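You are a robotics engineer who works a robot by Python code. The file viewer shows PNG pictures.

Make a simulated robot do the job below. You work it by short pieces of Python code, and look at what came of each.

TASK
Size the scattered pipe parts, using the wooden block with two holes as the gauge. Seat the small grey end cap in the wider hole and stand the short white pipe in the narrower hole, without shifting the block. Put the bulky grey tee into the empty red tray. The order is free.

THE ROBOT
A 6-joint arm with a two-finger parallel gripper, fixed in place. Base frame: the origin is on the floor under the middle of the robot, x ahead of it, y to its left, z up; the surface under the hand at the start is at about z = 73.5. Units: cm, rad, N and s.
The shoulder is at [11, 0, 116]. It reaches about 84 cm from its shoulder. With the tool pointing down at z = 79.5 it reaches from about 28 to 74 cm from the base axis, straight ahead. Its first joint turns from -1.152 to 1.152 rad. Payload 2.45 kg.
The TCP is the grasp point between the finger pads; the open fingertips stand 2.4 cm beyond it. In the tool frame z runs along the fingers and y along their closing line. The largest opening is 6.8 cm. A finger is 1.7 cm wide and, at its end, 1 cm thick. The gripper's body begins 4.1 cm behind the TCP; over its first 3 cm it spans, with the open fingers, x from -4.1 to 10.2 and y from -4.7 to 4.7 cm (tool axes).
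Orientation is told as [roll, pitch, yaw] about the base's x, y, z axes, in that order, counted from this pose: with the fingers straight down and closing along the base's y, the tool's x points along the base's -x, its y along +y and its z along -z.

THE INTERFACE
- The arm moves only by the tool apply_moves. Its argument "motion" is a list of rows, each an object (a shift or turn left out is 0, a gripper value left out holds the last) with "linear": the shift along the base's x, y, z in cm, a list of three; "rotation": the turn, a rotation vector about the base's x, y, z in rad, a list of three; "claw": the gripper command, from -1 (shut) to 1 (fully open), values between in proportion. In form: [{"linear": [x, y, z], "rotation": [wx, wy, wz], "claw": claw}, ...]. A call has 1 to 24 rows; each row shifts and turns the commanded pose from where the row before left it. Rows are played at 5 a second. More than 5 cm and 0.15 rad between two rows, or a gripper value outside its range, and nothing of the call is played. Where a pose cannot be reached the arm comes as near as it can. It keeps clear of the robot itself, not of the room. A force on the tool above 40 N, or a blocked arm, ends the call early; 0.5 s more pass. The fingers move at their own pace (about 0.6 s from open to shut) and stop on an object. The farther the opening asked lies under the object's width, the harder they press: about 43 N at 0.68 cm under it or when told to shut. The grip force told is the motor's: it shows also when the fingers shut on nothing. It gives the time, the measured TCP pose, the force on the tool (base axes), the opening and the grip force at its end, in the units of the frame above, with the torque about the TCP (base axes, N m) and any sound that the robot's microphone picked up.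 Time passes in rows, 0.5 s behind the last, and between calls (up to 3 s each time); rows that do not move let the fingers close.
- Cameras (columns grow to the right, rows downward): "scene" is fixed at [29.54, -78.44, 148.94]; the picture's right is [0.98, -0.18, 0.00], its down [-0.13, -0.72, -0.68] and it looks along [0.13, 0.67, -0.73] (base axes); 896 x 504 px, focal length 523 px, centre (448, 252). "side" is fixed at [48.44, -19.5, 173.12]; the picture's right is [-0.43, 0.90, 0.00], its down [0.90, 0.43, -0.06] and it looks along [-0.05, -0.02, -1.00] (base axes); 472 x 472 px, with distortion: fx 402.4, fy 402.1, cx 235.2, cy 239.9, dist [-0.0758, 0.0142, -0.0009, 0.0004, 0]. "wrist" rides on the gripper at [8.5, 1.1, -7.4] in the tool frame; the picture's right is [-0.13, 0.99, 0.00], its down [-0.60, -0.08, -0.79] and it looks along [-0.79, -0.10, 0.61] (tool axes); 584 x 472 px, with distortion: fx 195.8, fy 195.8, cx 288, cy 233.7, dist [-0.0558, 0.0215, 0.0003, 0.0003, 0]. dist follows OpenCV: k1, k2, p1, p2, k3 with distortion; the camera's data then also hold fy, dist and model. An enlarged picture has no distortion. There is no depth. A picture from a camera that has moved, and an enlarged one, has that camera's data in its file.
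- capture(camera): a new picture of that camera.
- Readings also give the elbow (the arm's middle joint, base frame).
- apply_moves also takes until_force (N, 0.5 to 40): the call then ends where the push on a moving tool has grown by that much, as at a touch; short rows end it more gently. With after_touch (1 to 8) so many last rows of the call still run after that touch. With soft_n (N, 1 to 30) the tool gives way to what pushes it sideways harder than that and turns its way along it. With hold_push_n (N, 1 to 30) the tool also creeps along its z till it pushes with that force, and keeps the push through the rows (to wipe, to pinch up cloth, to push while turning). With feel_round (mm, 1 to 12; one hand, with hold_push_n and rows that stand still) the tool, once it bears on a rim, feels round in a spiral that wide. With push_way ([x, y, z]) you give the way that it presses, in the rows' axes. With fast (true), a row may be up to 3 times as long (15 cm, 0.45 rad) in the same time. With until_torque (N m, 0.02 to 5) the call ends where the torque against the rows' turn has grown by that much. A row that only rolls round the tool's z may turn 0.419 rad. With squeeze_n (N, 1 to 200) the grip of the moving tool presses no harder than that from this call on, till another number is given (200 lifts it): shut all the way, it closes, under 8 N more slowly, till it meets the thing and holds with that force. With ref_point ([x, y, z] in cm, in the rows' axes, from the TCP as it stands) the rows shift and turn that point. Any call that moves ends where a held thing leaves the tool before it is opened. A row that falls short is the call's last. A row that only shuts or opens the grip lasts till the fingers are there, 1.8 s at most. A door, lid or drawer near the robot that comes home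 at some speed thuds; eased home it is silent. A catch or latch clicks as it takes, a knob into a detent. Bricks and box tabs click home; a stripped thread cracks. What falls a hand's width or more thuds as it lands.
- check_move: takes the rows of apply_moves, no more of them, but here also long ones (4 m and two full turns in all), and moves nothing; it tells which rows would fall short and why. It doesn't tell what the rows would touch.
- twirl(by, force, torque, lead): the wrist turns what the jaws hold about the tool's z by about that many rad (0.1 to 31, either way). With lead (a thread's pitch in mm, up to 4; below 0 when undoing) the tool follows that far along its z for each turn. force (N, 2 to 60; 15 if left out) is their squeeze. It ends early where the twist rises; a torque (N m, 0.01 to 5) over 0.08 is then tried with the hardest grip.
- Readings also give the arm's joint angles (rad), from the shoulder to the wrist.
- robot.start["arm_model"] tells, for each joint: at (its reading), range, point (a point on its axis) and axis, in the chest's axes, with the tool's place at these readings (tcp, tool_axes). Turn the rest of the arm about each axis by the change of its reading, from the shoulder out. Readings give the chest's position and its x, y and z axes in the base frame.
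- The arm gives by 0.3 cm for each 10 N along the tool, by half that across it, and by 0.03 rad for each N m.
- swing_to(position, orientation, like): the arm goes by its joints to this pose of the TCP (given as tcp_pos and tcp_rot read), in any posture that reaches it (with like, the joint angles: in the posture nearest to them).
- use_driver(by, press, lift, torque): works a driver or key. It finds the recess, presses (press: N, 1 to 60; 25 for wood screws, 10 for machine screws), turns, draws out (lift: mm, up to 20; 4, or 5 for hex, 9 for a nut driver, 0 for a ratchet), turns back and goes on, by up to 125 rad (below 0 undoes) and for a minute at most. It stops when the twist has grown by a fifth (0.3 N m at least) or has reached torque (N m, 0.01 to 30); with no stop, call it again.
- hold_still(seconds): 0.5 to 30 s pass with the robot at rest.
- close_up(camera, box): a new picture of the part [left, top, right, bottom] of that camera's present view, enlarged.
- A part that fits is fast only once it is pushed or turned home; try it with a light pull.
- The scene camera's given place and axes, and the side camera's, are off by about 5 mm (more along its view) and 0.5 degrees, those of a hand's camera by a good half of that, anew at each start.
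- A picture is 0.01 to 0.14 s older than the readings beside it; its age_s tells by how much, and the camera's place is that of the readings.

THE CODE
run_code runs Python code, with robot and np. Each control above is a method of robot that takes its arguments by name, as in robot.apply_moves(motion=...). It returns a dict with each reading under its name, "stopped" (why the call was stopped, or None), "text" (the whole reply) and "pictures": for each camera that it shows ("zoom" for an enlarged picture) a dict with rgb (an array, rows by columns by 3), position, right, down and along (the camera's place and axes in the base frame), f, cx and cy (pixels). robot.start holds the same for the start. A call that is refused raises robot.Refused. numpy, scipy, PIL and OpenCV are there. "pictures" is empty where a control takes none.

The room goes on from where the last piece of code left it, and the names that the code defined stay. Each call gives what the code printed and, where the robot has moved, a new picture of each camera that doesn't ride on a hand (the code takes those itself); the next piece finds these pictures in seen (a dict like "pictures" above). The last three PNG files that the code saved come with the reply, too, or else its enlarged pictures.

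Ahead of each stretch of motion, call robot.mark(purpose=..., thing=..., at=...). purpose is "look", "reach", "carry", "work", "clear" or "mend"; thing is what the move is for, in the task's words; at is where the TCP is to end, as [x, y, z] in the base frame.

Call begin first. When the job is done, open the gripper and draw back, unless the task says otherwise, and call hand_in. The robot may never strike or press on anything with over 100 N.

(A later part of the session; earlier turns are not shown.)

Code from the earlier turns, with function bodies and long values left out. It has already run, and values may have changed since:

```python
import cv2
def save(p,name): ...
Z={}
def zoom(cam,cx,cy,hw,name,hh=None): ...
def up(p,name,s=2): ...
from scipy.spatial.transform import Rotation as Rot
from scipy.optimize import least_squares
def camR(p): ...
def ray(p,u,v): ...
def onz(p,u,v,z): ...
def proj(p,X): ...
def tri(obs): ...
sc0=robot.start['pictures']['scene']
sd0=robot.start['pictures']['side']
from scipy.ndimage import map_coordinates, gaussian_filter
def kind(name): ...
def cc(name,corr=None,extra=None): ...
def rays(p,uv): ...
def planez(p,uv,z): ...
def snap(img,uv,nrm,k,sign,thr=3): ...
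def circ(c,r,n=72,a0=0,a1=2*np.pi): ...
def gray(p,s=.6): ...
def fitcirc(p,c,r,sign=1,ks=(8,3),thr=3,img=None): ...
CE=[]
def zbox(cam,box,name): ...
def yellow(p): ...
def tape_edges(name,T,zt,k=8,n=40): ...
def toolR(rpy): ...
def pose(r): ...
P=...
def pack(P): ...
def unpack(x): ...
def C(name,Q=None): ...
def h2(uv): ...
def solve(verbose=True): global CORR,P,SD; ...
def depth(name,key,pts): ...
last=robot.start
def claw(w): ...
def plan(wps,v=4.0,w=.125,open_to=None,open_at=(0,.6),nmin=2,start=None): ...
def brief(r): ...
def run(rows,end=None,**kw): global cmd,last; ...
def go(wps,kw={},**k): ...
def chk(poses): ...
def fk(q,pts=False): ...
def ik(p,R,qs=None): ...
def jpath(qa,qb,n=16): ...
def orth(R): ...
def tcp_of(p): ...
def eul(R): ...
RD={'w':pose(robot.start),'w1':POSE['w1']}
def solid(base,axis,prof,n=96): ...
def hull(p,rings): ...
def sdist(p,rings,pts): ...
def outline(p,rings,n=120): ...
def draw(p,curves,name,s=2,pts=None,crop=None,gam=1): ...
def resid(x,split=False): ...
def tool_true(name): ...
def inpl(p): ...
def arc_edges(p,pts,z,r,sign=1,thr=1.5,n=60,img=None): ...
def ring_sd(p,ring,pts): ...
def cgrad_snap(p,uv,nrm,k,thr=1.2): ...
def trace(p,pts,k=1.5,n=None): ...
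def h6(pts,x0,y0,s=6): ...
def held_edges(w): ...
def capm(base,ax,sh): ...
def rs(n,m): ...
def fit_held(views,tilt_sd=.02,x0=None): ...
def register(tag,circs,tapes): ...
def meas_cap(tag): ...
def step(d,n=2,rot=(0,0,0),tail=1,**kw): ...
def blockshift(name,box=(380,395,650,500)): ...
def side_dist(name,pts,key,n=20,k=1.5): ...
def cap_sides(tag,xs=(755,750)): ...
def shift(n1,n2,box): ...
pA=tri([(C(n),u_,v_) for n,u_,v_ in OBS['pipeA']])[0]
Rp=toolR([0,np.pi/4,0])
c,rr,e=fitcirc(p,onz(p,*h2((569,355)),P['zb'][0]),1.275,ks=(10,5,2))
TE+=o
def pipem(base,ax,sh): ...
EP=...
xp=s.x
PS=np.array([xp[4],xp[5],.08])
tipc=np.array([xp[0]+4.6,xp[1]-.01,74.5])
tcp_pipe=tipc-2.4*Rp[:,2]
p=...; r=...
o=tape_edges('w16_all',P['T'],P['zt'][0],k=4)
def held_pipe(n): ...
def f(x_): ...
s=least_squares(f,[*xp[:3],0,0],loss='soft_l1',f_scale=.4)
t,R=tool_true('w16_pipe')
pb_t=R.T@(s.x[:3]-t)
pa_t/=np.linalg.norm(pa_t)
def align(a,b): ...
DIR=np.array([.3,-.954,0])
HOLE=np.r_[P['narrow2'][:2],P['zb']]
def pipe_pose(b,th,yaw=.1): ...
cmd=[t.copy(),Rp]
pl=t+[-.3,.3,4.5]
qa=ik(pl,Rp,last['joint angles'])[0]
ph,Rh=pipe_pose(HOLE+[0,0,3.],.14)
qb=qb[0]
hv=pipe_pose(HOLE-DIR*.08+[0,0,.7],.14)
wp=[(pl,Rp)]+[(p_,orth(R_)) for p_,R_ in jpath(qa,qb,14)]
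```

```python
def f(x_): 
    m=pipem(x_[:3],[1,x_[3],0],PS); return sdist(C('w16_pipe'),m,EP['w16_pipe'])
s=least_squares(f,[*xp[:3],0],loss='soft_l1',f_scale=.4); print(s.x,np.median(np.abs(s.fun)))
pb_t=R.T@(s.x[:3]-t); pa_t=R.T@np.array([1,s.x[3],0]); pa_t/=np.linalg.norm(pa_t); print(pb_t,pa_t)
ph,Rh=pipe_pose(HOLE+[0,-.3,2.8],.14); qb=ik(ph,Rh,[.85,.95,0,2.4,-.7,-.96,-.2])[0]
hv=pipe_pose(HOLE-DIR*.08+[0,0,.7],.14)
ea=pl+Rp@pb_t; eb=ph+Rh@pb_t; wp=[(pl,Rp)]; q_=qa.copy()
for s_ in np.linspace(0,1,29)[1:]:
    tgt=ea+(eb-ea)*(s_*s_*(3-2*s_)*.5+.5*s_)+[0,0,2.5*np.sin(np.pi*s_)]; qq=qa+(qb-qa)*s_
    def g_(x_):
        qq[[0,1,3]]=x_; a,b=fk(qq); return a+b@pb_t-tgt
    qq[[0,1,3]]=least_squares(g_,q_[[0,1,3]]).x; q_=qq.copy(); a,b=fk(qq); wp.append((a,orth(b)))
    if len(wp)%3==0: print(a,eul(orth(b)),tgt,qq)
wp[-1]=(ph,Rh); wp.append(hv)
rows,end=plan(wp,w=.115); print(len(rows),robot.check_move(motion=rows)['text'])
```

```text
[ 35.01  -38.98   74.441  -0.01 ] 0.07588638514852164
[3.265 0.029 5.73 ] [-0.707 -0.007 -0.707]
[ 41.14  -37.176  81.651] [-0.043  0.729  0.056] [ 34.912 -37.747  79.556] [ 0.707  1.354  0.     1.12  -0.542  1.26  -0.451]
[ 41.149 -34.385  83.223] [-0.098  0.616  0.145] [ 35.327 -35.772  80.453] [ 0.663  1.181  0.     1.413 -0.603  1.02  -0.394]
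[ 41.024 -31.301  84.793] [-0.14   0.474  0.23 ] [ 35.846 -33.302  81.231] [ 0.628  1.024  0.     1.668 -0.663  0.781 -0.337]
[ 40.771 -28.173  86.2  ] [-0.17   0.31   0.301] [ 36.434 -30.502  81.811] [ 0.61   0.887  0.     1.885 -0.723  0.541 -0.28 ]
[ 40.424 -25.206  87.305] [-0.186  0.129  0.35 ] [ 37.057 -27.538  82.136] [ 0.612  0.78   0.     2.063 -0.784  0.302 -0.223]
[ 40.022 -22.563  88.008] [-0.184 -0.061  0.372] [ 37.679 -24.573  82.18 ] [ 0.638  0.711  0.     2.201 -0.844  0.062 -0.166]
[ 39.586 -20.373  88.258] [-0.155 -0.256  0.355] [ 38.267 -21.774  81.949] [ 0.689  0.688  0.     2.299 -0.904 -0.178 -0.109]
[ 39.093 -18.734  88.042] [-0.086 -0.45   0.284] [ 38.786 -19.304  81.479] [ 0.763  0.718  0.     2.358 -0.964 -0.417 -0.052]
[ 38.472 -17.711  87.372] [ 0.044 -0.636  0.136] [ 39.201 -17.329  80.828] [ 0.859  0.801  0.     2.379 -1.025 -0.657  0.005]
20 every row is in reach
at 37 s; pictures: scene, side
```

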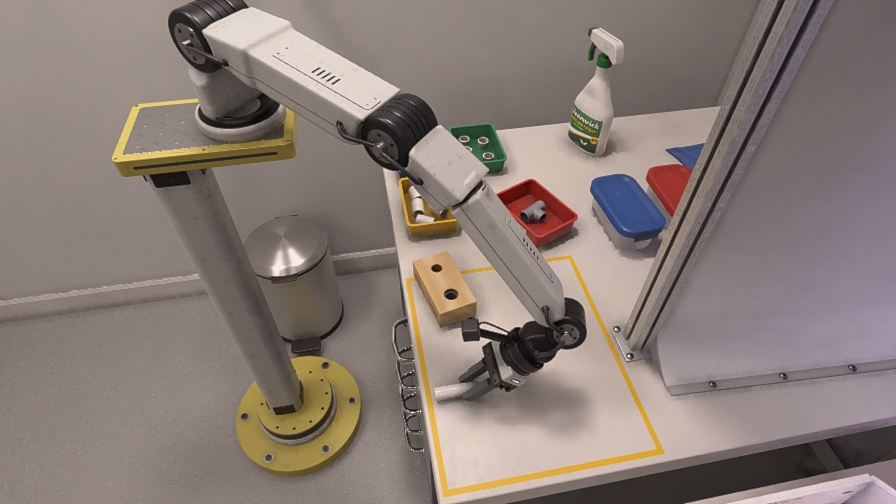

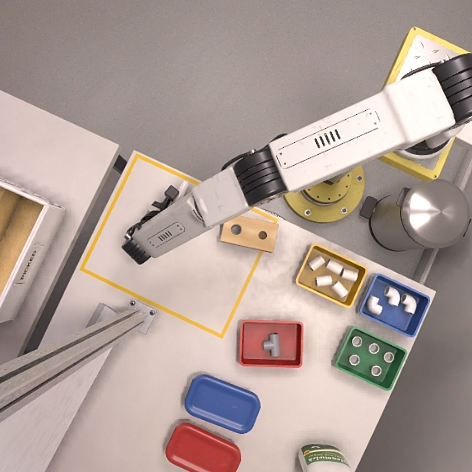

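```python
robot.mark(purpose='carry',thing='short white pipe',at=pipe_pose(HOLE-[0,0,2.8],0)[0].tolist())
r=run(rows+[{},{},{}],end); RD['w17']=pose(r)
p=zoom('wrist',292,175,95,'w17_pipe'); up(p,'a.png'); print(tcp_of(p)[0],eul(tcp_of(p)[1]),cmd[0],eul(cmd[1]))
up(zbox('wrist',[0,0,584,472],'w17_all'),'b.png')
save(zoom('scene',440,272,75,'sc_pipe17'),'c.png')
```

```text
t: 41.7
tcp_pos: [37.74, -16.9, 84.59]
tcp_rot: [0.176, -0.747, -0.02]
force: [-0.5, -1.0, 0.5]
mean force: [0.04, 0.04, -0.34]
ft_torque: [0.01, -0.02, 0.0]
gripper_width: 1.88
gripper_force: 43.5
joint angles: [0.925, 0.965, 0.0, 2.346, -1.016, -0.843, -0.021]
elbow: [27.64, -22.08, 131.7]
joints allow a turn about the tool's z of: [2.967, -2.967]
chest position: [11.0, 0.06, 116.13]
chest axes: [[1.0, 0.0, 0.0], [0.0, 1.0, 0.0], [0.0, 0.0, 1.0]]
w17_pipe (475, 584, 3) {'f': 583.4, 'cx': 279.7, 'cy': 418.3}
[ 37.939 -16.886  84.665] [ 0.18  -0.748 -0.02 ] [ 37.912 -17.002  84.582] [ 0.178 -0.749 -0.024]
sc_pipe17 (504, 896, 3) {'f': 3126.6, 'cx': 495.8, 'cy': 132.5}
at 42 s; pictures: scene, side, a.png, b.png, c.png
```

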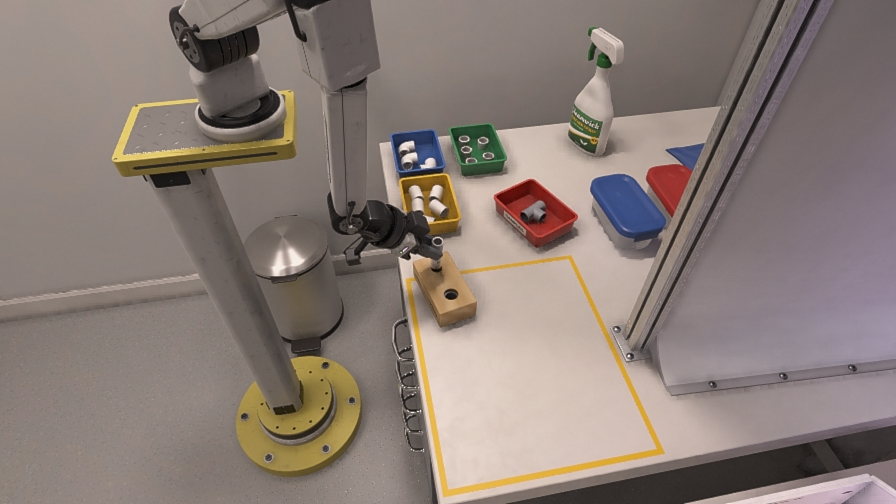

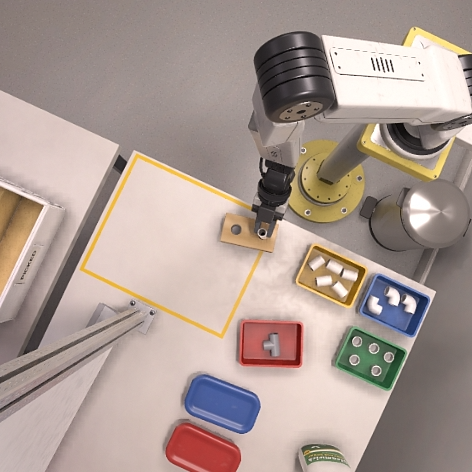

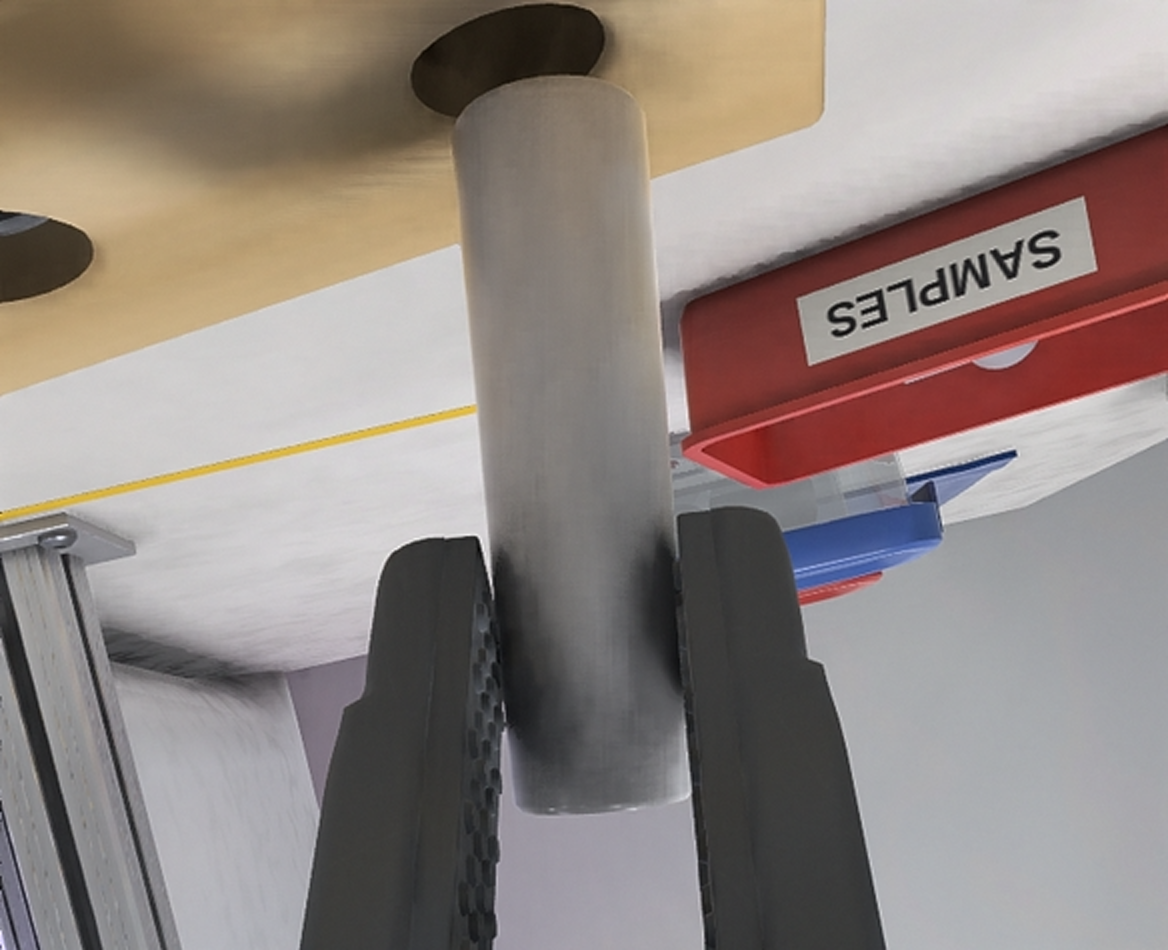

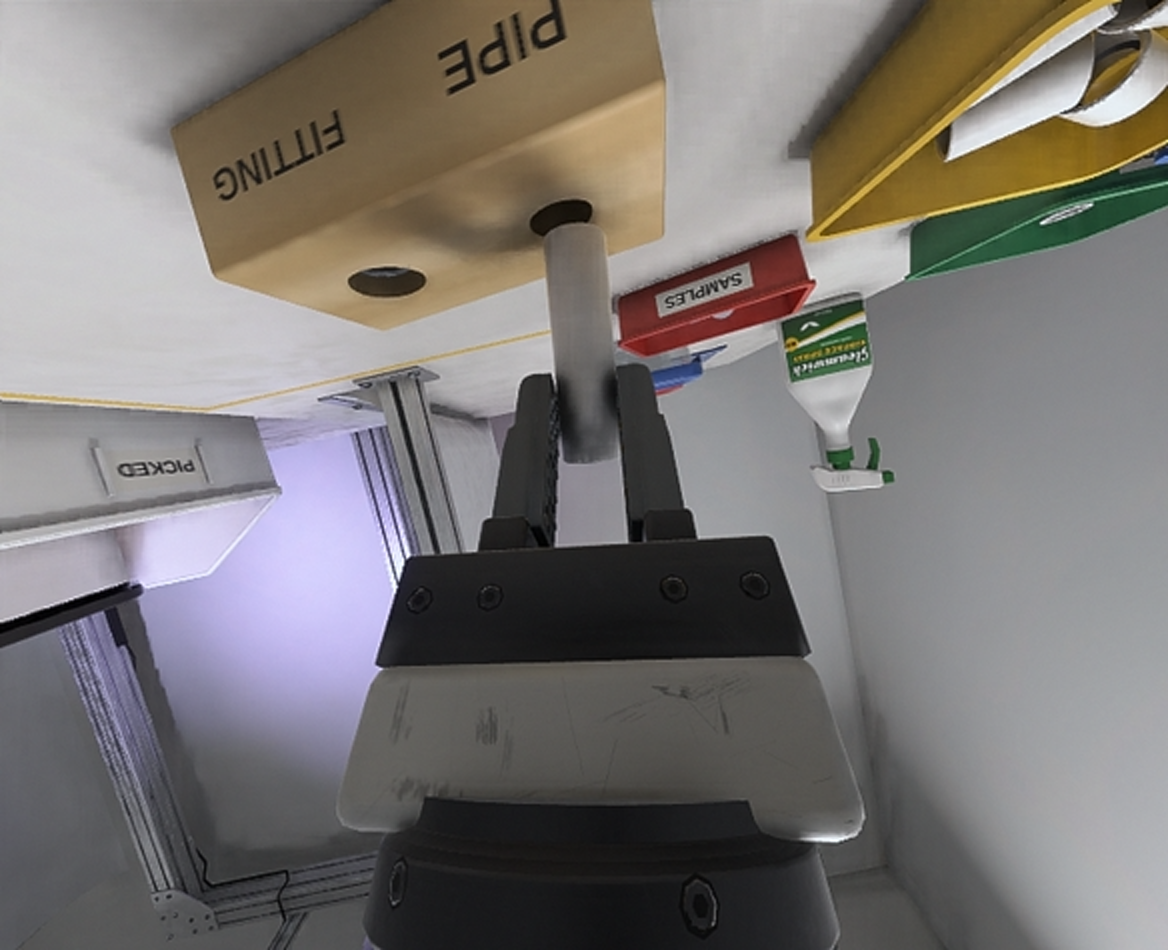

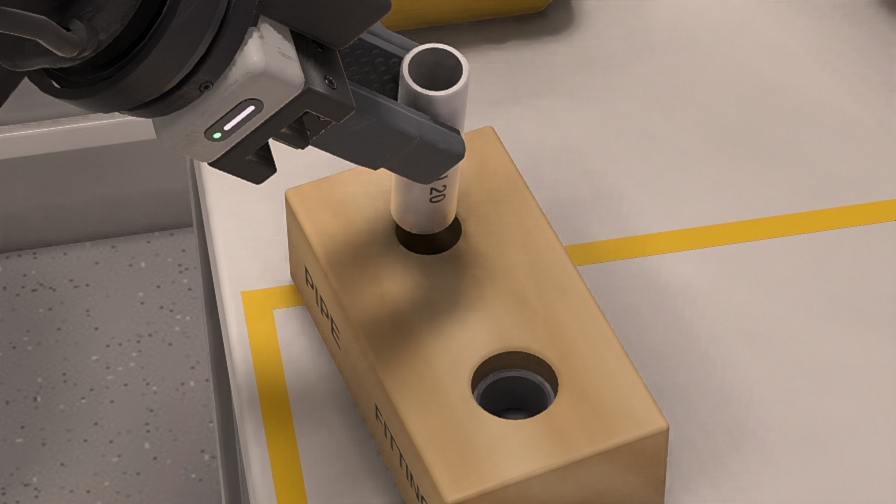

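```python
def reg_block(tag,arc=(-2.0,2.0)):
    zoom('wrist',240,125,72,tag+'_holes'); p=C(tag+'_holes')
    c,rr,e=fitcirc(p,np.r_[P['wide2'][:2],P['zb']],1.272,ks=(12,6,2))
    d=c[:2]-P['wide2'][:2]; cn=np.r_[P['narrow2'][:2]+d,P['zb']]; g=gray(p)
    for k in (8,2.5):
        uv=proj(p,circ(cn,1.012,60,np.pi+arc[0],np.pi+arc[1])); t_=np.gradient(uv,axis=0); nn=np.c_[t_[:,1],-t_[:,0]]; nn/=np.linalg.norm(nn,axis=1)[:,None]
        if ((uv-proj(p,cn))*nn).sum()<0: nn=-nn
        e2=snap(g,uv,nn,k,1,2); X=planez(p,e2,cn[2])
        s=least_squares(lambda q:np.linalg.norm(X[:,:2]-q,axis=1)-1.012,cn[:2],loss='cauchy',f_scale=.03); cn[:2]=s.x
    register(tag,[('wide2',tag+'_holes',e),('narrow2',tag+'_holes',e2[np.abs(s.fun)<.06])],[])
reg_block('w17')
EP['w17_pipe']=held_pipe('w17_pipe')
EP['sc_pipe17']=np.vstack([trace(Z['sc_pipe17'],x_) for x_ in [[(393,175),(391,205)],[(459,170),(457,205)],[(393,216),(405,229),(424,234),(443,229),(455,215)],[(468,78),(464,128)],[(401,72),(398,100)],[(403,60),(415,48),(435,43),(455,48),(467,62)]]])
t,R=tool_true('w17_pipe'); b=t+R@pb_t; a=R@pa_t; print('from grasp',b-HOLE,a)
def f(x_,views): 
    m=pipem(x_[:3],[x_[3],x_[4],1],PS); return np.concatenate([sdist(C(n),m,EP[n]) for n in views])
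s=least_squares(f,[*b,a[0],a[1]],loss='soft_l1',f_scale=.4,args=(['w17_pipe','sc_pipe17'],)); print(s.x[:3]-HOLE,s.x[3:],np.median(np.abs(s.fun)))
xq=s.x; rings=pipem(xq[:3],[xq[3],xq[4],1],PS)[:3]+[circ(HOLE,1.012,48)]
draw(C('sc_pipe17'),[r_[::2] for r_ in rings],'a.png',s=4,crop=(340,30,540,270),gam=.7); draw(C('w17_holes'),rings+[circ(np.r_[P['wide2'][:2],P['zb']],1.272,48)],'b.png',gam=.7)
up(zoom('side',258,230,39,'sd_pipe17'),'c.png'); draw(C('sd_pipe17'),[r_[::2] for r_ in rings],'c.png',s=4,crop=(150,150,380,380))
```

```text
w17_holes (475, 584, 3) {'f': 760.7, 'cx': 486.0, 'cy': 672.6}
reg [-0.179  0.018 -0.134 -0.004 -0.004  0.005] 7.93
from grasp [-0.17   0.268  0.694] [ 0.04  -0.13   0.991]
[-0.109  0.287  0.676] [ 0.041 -0.134] 0.2798381282868547
sd_pipe17 (472, 472, 3) {'f': 2427.1, 'cx': 97.7, 'cy': 295.8}
at 42 s; pictures: a.png, b.png, c.png
```

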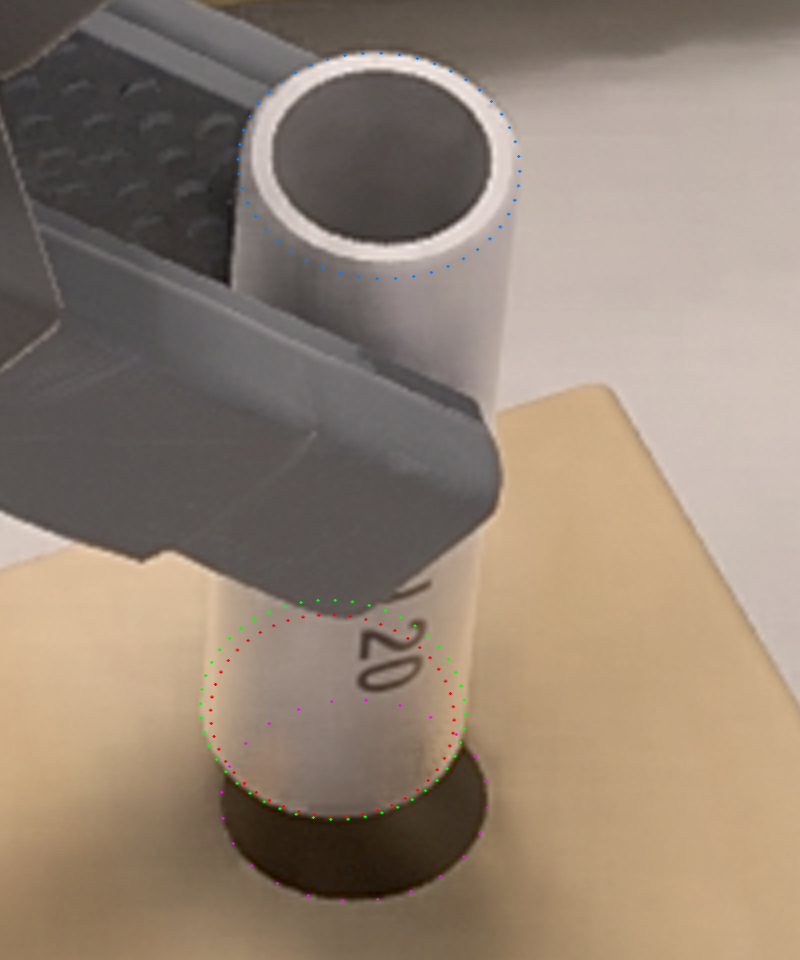

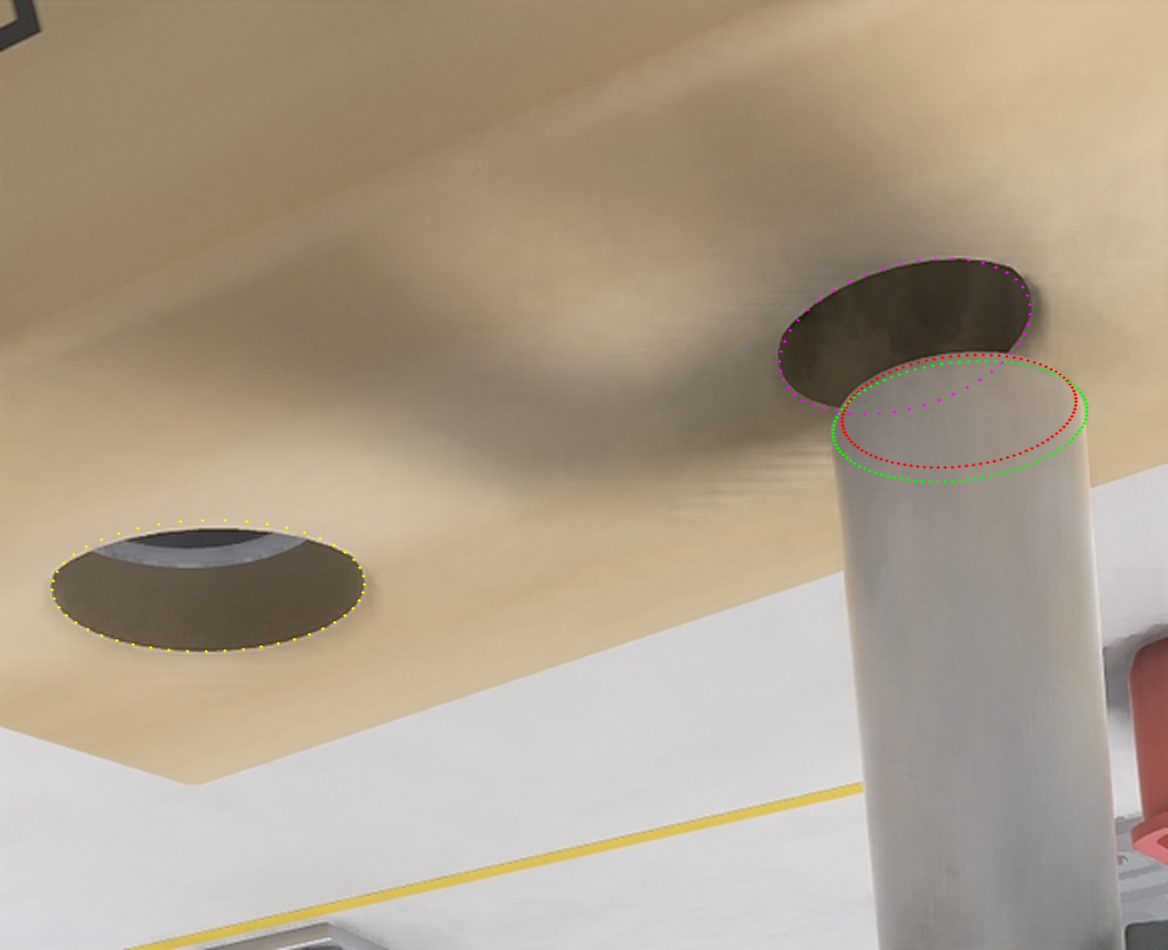

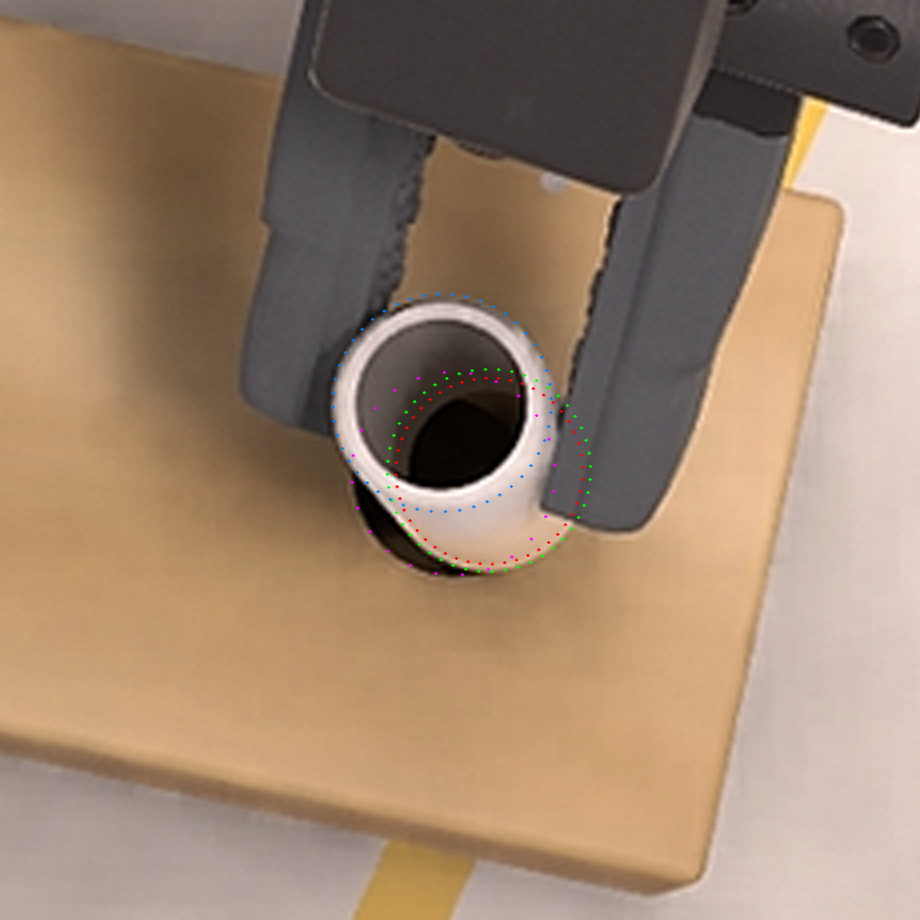

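```python
CE[:]=[c_ for c_ in CE if not c_[1].startswith('w17')]
def arc_snap(p,c,r,a0,a1,ks=(8,2.5),n=40):
    g=gray(p); uv=proj(p,circ(c,r,n,a0,a1)); t_=np.gradient(uv,axis=0); nn=np.c_[t_[:,1],-t_[:,0]]; nn/=np.linalg.norm(nn,axis=1)[:,None]
    if ((uv-proj(p,c))*nn).sum()<0: nn=-nn
    return snap(g,uv,nn,ks,1,3)
def reg_block(tag,hc=None,nar=(-1.9,1.9)):
    if tag+'_holes' not in Z: zoom('wrist',240,125,72,tag+'_holes')
    n=tag+'_holes'; x_=np.r_[P.get('e_'+tag,np.zeros(6)),.1 if hc is None else hc]
    for k in (10,5,2):
        P['e_'+tag]=x_[:6]; p=C(n); L=[]
        for key in ['wide2','narrow2']:
            c=np.r_[P[key][:2],P['zb']]; an=np.arctan2(*(p['position']-c)[[1,0]])
            arcs=[(an+1.5,an+2*np.pi-1.5)] if key=='wide2' else [(an+1.45,an+nar[1]),(an+nar[0],an-1.45)]
            for a0,a1 in arcs: L.append((key,0,arc_snap(p,c,P[key][2],a0,a1,k,n=40 if key=='wide2' else 10)))
            L.append((key,1,arc_snap(p,c+[0,0,x_[6]],P[key][2]+.1,an-.8,an+.8,k)))
        L=[l for l in L if len(l[2])>2]
        def f(e):
            Q=dict(P); Q['e_'+tag]=e[:6]; p=C(n,Q); o=[e[:6]/[.1,.1,.1,.002,.002,.002],[(e[6]-(.1 if hc is None else hc))/(1 if hc is None else .002)]]
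            for key,near,ed in L:
                ring=circ(np.r_[P[key][:2],P['zb']+near*e[6]],P[key][2]+near*.1,128); o.append(sdist(p,[ring],ed)/(.15*np.sqrt(len(ed))))
            return np.concatenate(o)
        s=least_squares(f,x_,loss='soft_l1',x_scale='jac',f_scale=.7); x_=s.x
    P['e_'+tag]=x_[:6]; print('reg',x_,np.linalg.norm(s.fun).round(2),[len(l[2]) for l in L]); return x_[6]
P['e_w17']=np.zeros(6); HC=reg_block('w17')
t,R=tool_true('w17_pipe'); b=t+R@pb_t; a=R@pa_t; print('from grasp',b-HOLE,a)
EP['sd_pipe17']=np.vstack([trace(Z['sd_pipe17'],h6(x_,150,150,4),n=12) for x_ in [[(360,480),(412,537)],[(425,549),(455,567),(495,572),(540,558),(572,528)]]])
def fp(x_,views): 
    m=pipem(x_[:3],[x_[3],x_[4],1],PS); return np.concatenate([sdist(C(n),m,EP[n]) for n in views])
for vs in [['sc_pipe17','sd_pipe17'],['w17_pipe','sc_pipe17'],['w17_pipe','sc_pipe17','sd_pipe17']]:
    s=least_squares(fp,[*b,a[0],a[1]],loss='soft_l1',f_scale=.4,args=(vs,)); print(vs,s.x[:3]-HOLE,s.x[3:],np.median(np.abs(s.fun)))
xq=s.x; rings=pipem(xq[:3],[xq[3],xq[4],1],PS)[:2]+[circ(HOLE,1.012,48),circ(HOLE+[0,0,HC],1.112,48)]
draw(C('w17_holes'),rings+[circ(np.r_[P['wide2'][:2],P['zb']],1.272,48),circ(np.r_[P['wide2'][:2],P['zb']+HC],1.372,48)],'b.png',gam=.7)
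```

```text
reg [-0.067  0.119 -0.102 -0.003 -0.001 -0.003  0.121] 4.08 [40, 40, 10, 10, 40]
from grasp [-0.065  0.268  0.687] [ 0.042 -0.131  0.99 ]
['sc_pipe17', 'sd_pipe17'] [-0.108  0.268  0.715] [ 0.04  -0.138] 0.1769737474977
['w17_pipe', 'sc_pipe17'] [-0.1    0.284  0.687] [ 0.039 -0.136] 0.2974244768223002
['w17_pipe', 'sc_pipe17', 'sd_pipe17'] [-0.102  0.281  0.689] [ 0.04  -0.136] 0.3259258654668429
at 42 s; pictures: b.png
```

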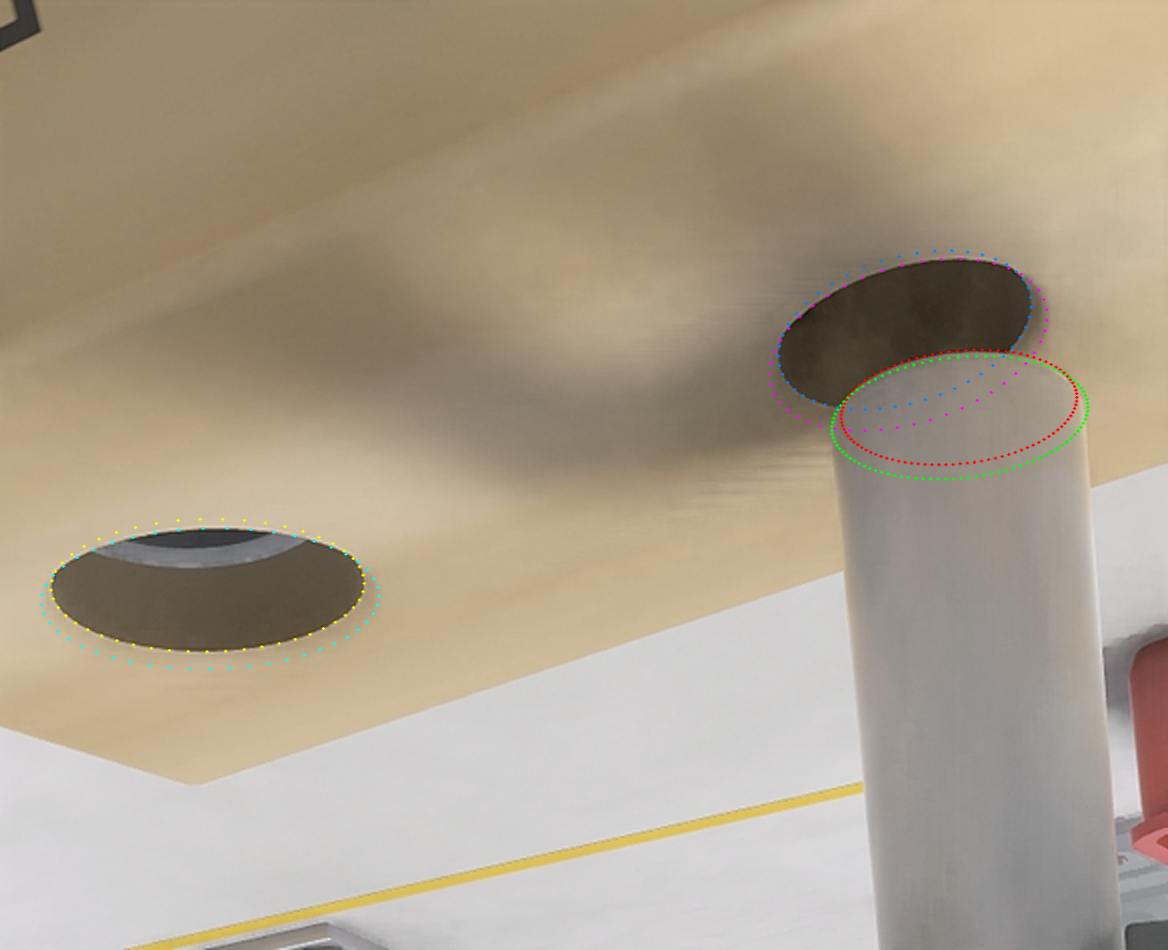

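```python
xq[:3]=HOLE+[-.105,.275,.70]; xq[3:]=[.04,-.136]
t,R=tool_true('w17_pipe'); pb_t=R.T@(xq[:3]-t); pa_t=R.T@np.array([xq[3],xq[4],1]); pa_t/=np.linalg.norm(pa_t)
r=step([.07,-.17,-.37],n=2,tail=3)
def meas_pipe(tag):
    global xq
    zoom('wrist',292,175,95,tag+'_pipe'); sn='sc_pipe'+tag[1:]; dn='sd_pipe'+tag[1:]; zoom('scene',440,272,75,sn); zoom('side',258,230,39,dn)
    reg_block(tag,HC,nar=(-1.7,1.7))
    t,R=tool_true(tag+'_pipe'); b=t+R@pb_t; a=R@pa_t; print('wrist',b-HOLE,a,'tcp',t,eul(R))
    d1=shift('sc_pipe17',sn,(385,35,480,215)); d2=shift('sd_pipe17',dn,(220,215,300,280))
    top=HOLE+[-.105,.275,.70]+np.array([.04,-.136,1])*5.5
    s=least_squares(lambda d:np.r_[(proj(C(sn),top+d)-proj(C(sn),top))[0]-d1,(proj(C(dn),top+d)-proj(C(dn),top))[0]-d2],[0,0,0]); print('fixed cams',s.x+[-.105,.275,.70],s.fun)
    rings=pipem(b,a,PS)[:3]+[circ(HOLE,1.012,96)]
    draw(C(sn),[r_[::2] for r_ in rings],'a.png',s=4,crop=(340,30,540,270),gam=.7); draw(C(tag+'_holes'),rings,'b.png',gam=.7); draw(C(dn),[r_[::2] for r_ in rings],'c.png',s=4,crop=(150,150,380,380))
    return b,a
b,a=meas_pipe('w18')
```

```text
t: 42.8
tcp_pos: [37.84, -17.02, 84.26]
tcp_rot: [0.176, -0.747, -0.02]
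force: [-0.7, 0.5, 0.1]
mean force: [-0.02, 0.03, 0.04]
ft_torque: [-0.01, -0.03, 0.0]
gripper_width: 1.88
gripper_force: 43.5
joint angles: [0.929, 0.979, 0.0, 2.334, -1.019, -0.843, -0.023]
elbow: [27.71, -22.52, 131.35]
joints allow a turn about the tool's z of: [2.967, -2.967]
chest position: [11.0, 0.06, 116.13]
chest axes: [[1.0, 0.0, 0.0], [0.0, 1.0, 0.0], [0.0, 0.0, 1.0]]
w18_pipe (475, 584, 3) {'f': 583.4, 'cx': 279.7, 'cy': 418.3}
sc_pipe18 (504, 896, 3) {'f': 3126.6, 'cx': 495.8, 'cy': 132.5}
sd_pipe18 (472, 472, 3) {'f': 2427.1, 'cx': 97.7, 'cy': 295.8}
w18_holes (475, 584, 3) {'f': 760.7, 'cx': 486.0, 'cy': 672.6}
reg [ 0.037  0.116 -0.13  -0.002 -0.001 -0.002  0.121] 3.47 [40, 40, 10, 10, 40]
wrist [-0.047  0.065  0.323] [ 0.039 -0.135  0.99 ] tcp [ 37.926 -17.008  84.194] [ 0.175 -0.749 -0.02 ]
Traceback (most recent call last):
  File "code45", line 16, in <module>
    b,a=meas_pipe('w18')
        ~~~~~~~~~^^^^^^^
  File "code45", line 10, in meas_pipe
    d1=shift('sc_pipe17',sn,(385,35,480,215)); d2=shift('sd_pipe17',dn,(220,215,300,280))
  File "code33", line 6, in shift
    return cv2.findTransformECC(hp(a),hp(b),np.eye(2,3,dtype=np.float32),cv2.MOTION_TRANSLATION)[1][:,2]
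           ~~~~~~~~~~~~~~~~~~~~^^^^^^^^^^^^^^^^^^^^^^^^^^^^^^^^^^^^^^^^^^^^^^^^^^^^^^^^^^^^^^^^^
cv2.error: OpenCV(4.12.0) /io/opencv/modules/video/src/ecc.cpp:589: error: (-7:Iterations do not converge) The algorithm stopped before its convergence. The correlation is going to be minimized. Images may be uncorrelated or non-overlapped in function 'findTransformECC'
at 43 s; pictures: scene, side, 135_zoom.png, 136_zoom.png, 137_zoom.png
```

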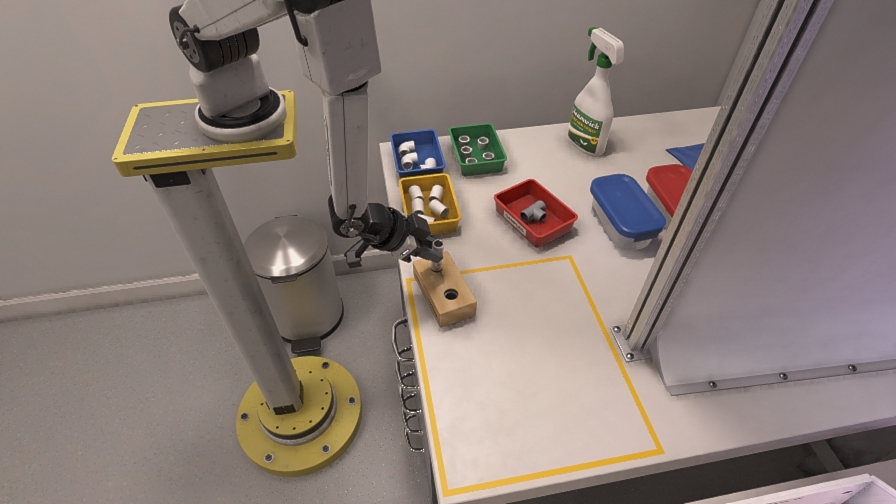

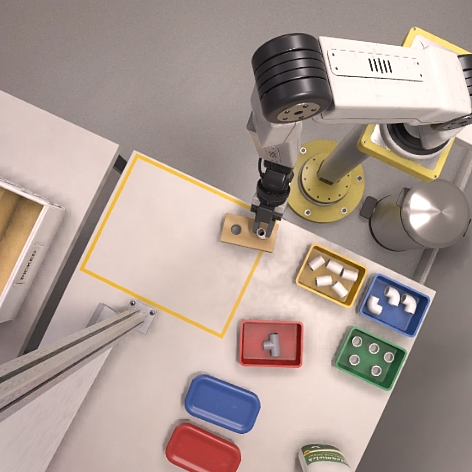

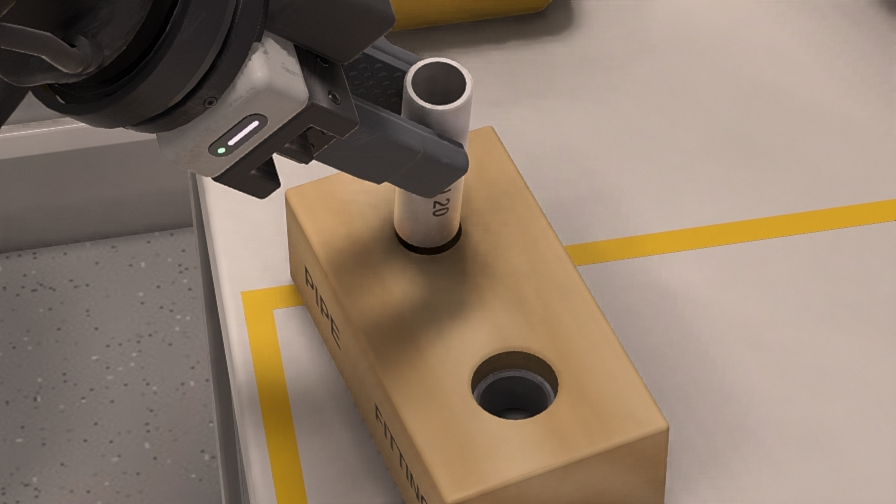

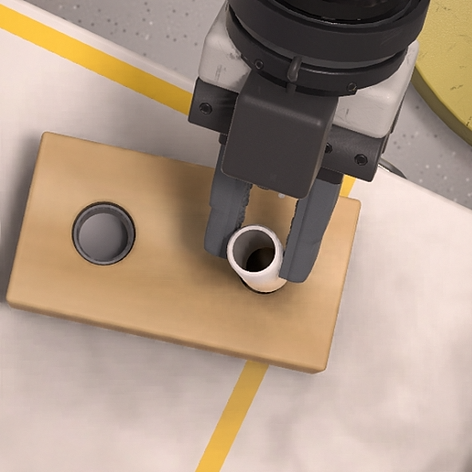

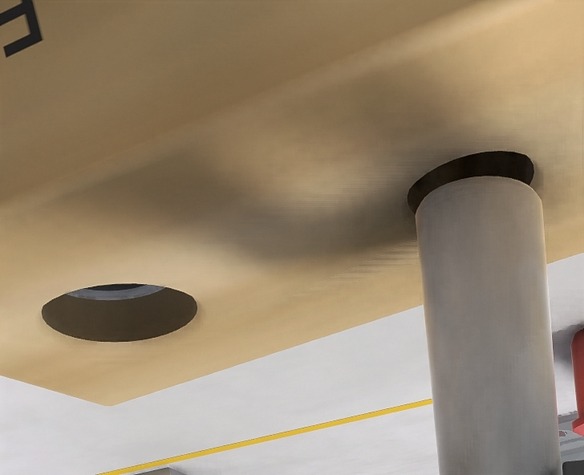

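```python
def shift(n1,n2,box):
    hp=lambda a:(gaussian_filter(a,.8)-gaussian_filter(a,5)).astype(np.float32)
    A=hp(gray(Z[n1]))[box[1]:box[3],box[0]:box[2]]; m=cv2.matchTemplate(hp(gray(Z[n2])),A,cv2.TM_CCOEFF_NORMED); j,i=np.unravel_index(m.argmax(),m.shape)
    pk=lambda a,b,c:(a-c)/(2*(a-2*b+c))
    return np.array([i+pk(*m[j,i-1:i+2])-box[0],j+pk(*m[j-1:j+2,i])-box[1]])
b,a=meas_pipe('w18')
```

```text
w18_pipe (475, 584, 3) {'f': 583.4, 'cx': 279.7, 'cy': 418.3}
sc_pipe18 (504, 896, 3) {'f': 3126.6, 'cx': 495.8, 'cy': 132.5}
sd_pipe18 (472, 472, 3) {'f': 2427.1, 'cx': 97.7, 'cy': 295.8}
reg [ 0.037  0.116 -0.13  -0.002 -0.001 -0.002  0.121] 3.47 [40, 40, 10, 10, 40]
wrist [-0.047  0.065  0.323] [ 0.039 -0.135  0.99 ] tcp [ 37.926 -17.008  84.194] [ 0.175 -0.749 -0.02 ]
fixed cams [-0.048  0.069  0.315] [-0.087 -0.012 -0.074  0.087]
at 43 s; pictures: a.png, b.png, c.png
```

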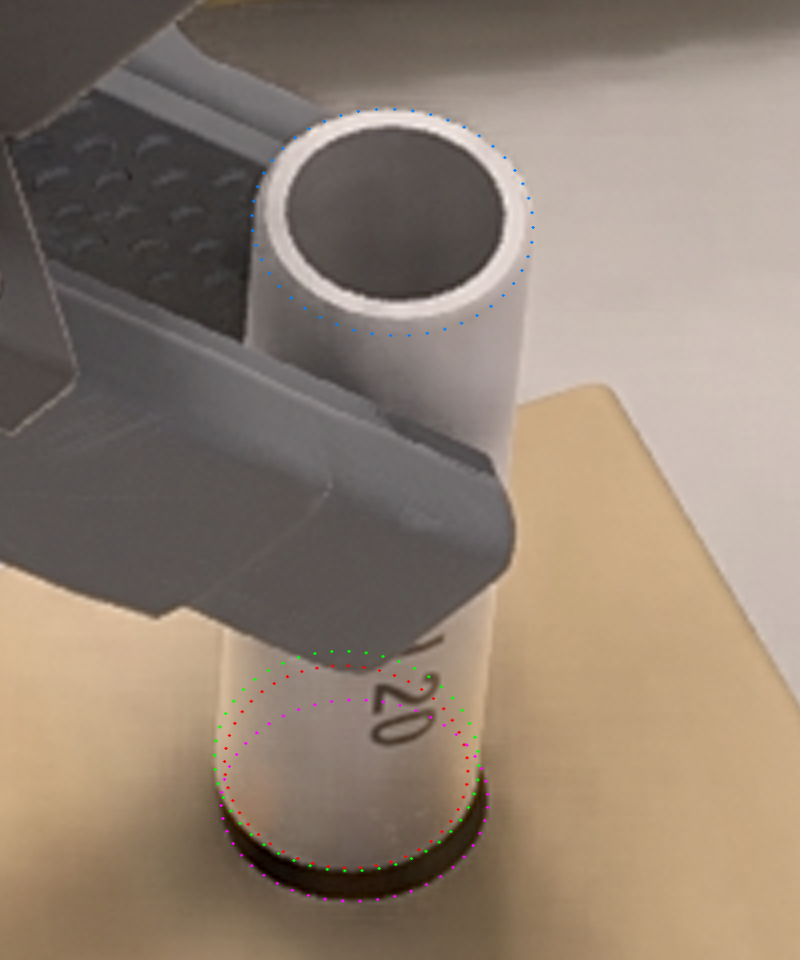

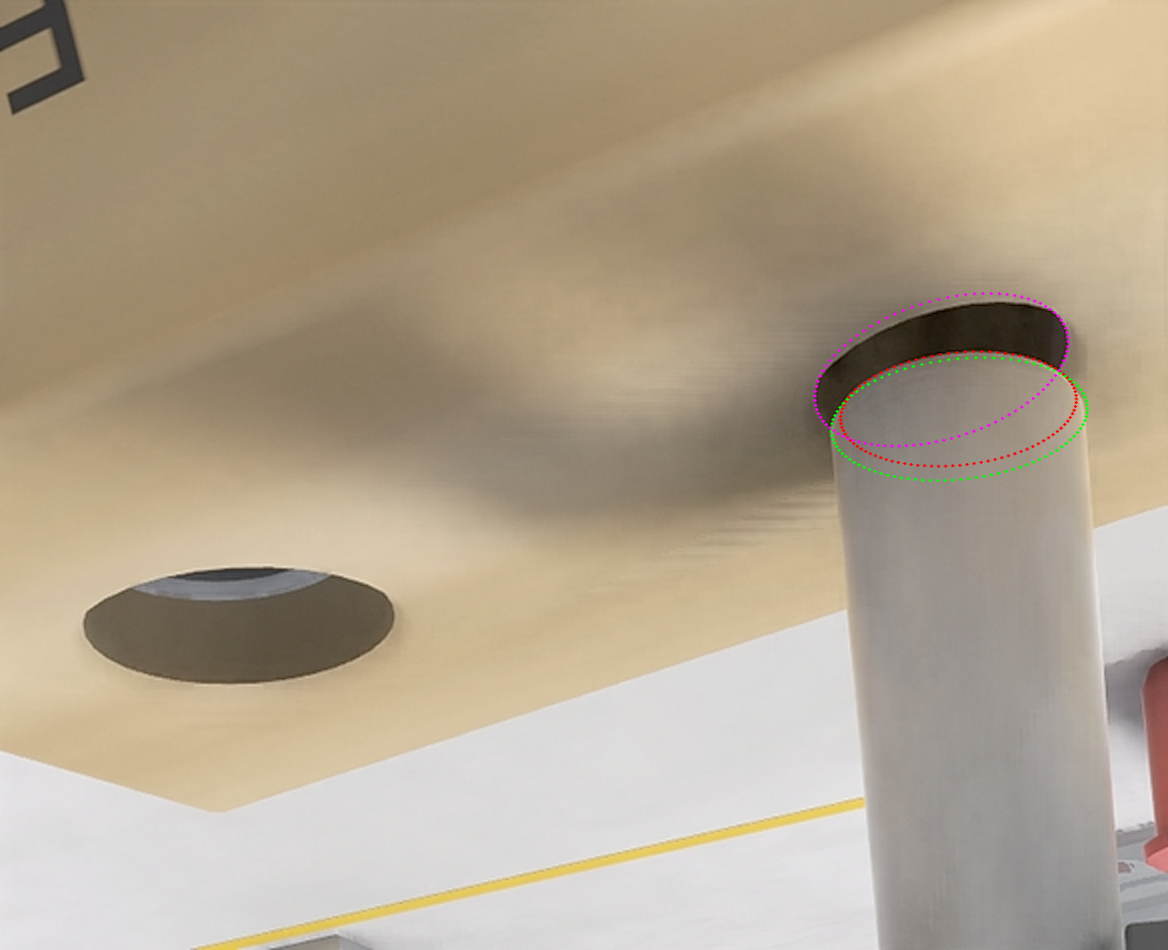

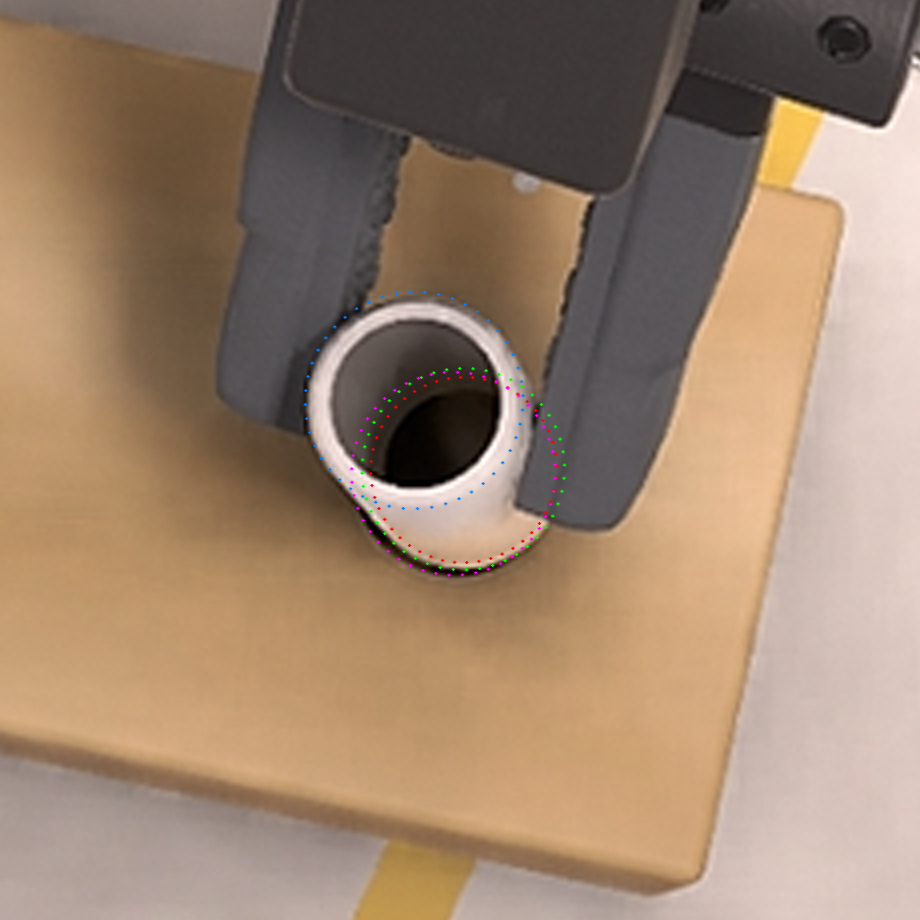

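```python
t,R=tool_true('w18_pipe'); b=t+R@pb_t; a=R@pa_t
rv=Rot.from_matrix(align(a,np.array([0,0,1.]))).as_rotvec()
seq=[((-.02,.055,.23),0),((-.005,.02,.14),0),((.012,-.03,.07),0),((.025,-.075,-.02),0),((.03,-.09,-.11),.1),((.03,-.1,-.18),.3),((.03,-.11,-.25),.52),((.03,-.11,-.32),.74),((.03,-.11,-.4),.92),((.03,-.11,-.52),1)]
seq+=[((.03,-.11,z),1) for z in [-.75,-1.05,-1.4,-1.75,-2.1,-2.4,-2.6,-2.75,-2.9,-3.05,-3.2]]
rows=[];pt,pR=t,R
for o_,k in seq:
    R_=Rot.from_rotvec(rv*k).as_matrix()@R; t_=HOLE+o_-R_@pb_t
    rows.append({'linear':(t_-pt).tolist(),'rotation':Rot.from_matrix(R_@pR.T).as_rotvec().tolist()}); pt,pR=t_,R_
robot.mark(purpose='work',thing='short white pipe',at=(pt+[0,0,.4]).tolist())
r=run(rows,[pt,pR],until_force=5); print(len(rows),pt)
p=zoom('wrist',292,175,95,'w19_pipe'); up(p,'a.png'); t9,R9=tcp_of(p); print(t9,eul(R9),t9+R9@pb_t-HOLE,R9@pa_t)
save(zoom('scene',440,272,75,'sc_pipe19'),'b.png'); print(shift('sc_pipe17','sc_pipe19',(460,340,570,430)))
```

```text
t: 43.8
tcp_pos: [37.83, -17.12, 84.11]
tcp_rot: [0.176, -0.747, -0.02]
force: [-0.4, 0.5, -0.3]
ft_torque: [0.01, -0.01, 0.02]
gripper_width: 1.88
gripper_force: 43.3
joint angles: [0.93, 0.981, 0.0, 2.328, -1.023, -0.841, -0.019]
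elbow: [27.79, -22.35, 131.11]
joints allow a turn about the tool's z of: [2.967, -2.967]
chest position: [11.0, 0.06, 116.13]
chest axes: [[1.0, 0.0, 0.0], [0.0, 1.0, 0.0], [0.0, 0.0, 1.0]]
stopped in row 2: the force on the tool changed by as much as was asked; the commanded pose now lies on the row's line, as far along as the tool got
21 [ 37.755 -16.325  80.688]
w19_pipe (475, 584, 3) {'f': 583.4, 'cx': 279.7, 'cy': 418.3}
[ 37.979 -17.29   84.203] [ 0.178 -0.747 -0.02 ] [-0.013 -0.203  0.331] [ 0.042 -0.136  0.99 ]
sc_pipe19 (504, 896, 3) {'f': 3126.6, 'cx': 495.8, 'cy': 132.5}
[0.017 0.003]
at 44 s; pictures: scene, side, a.png, b.png
```

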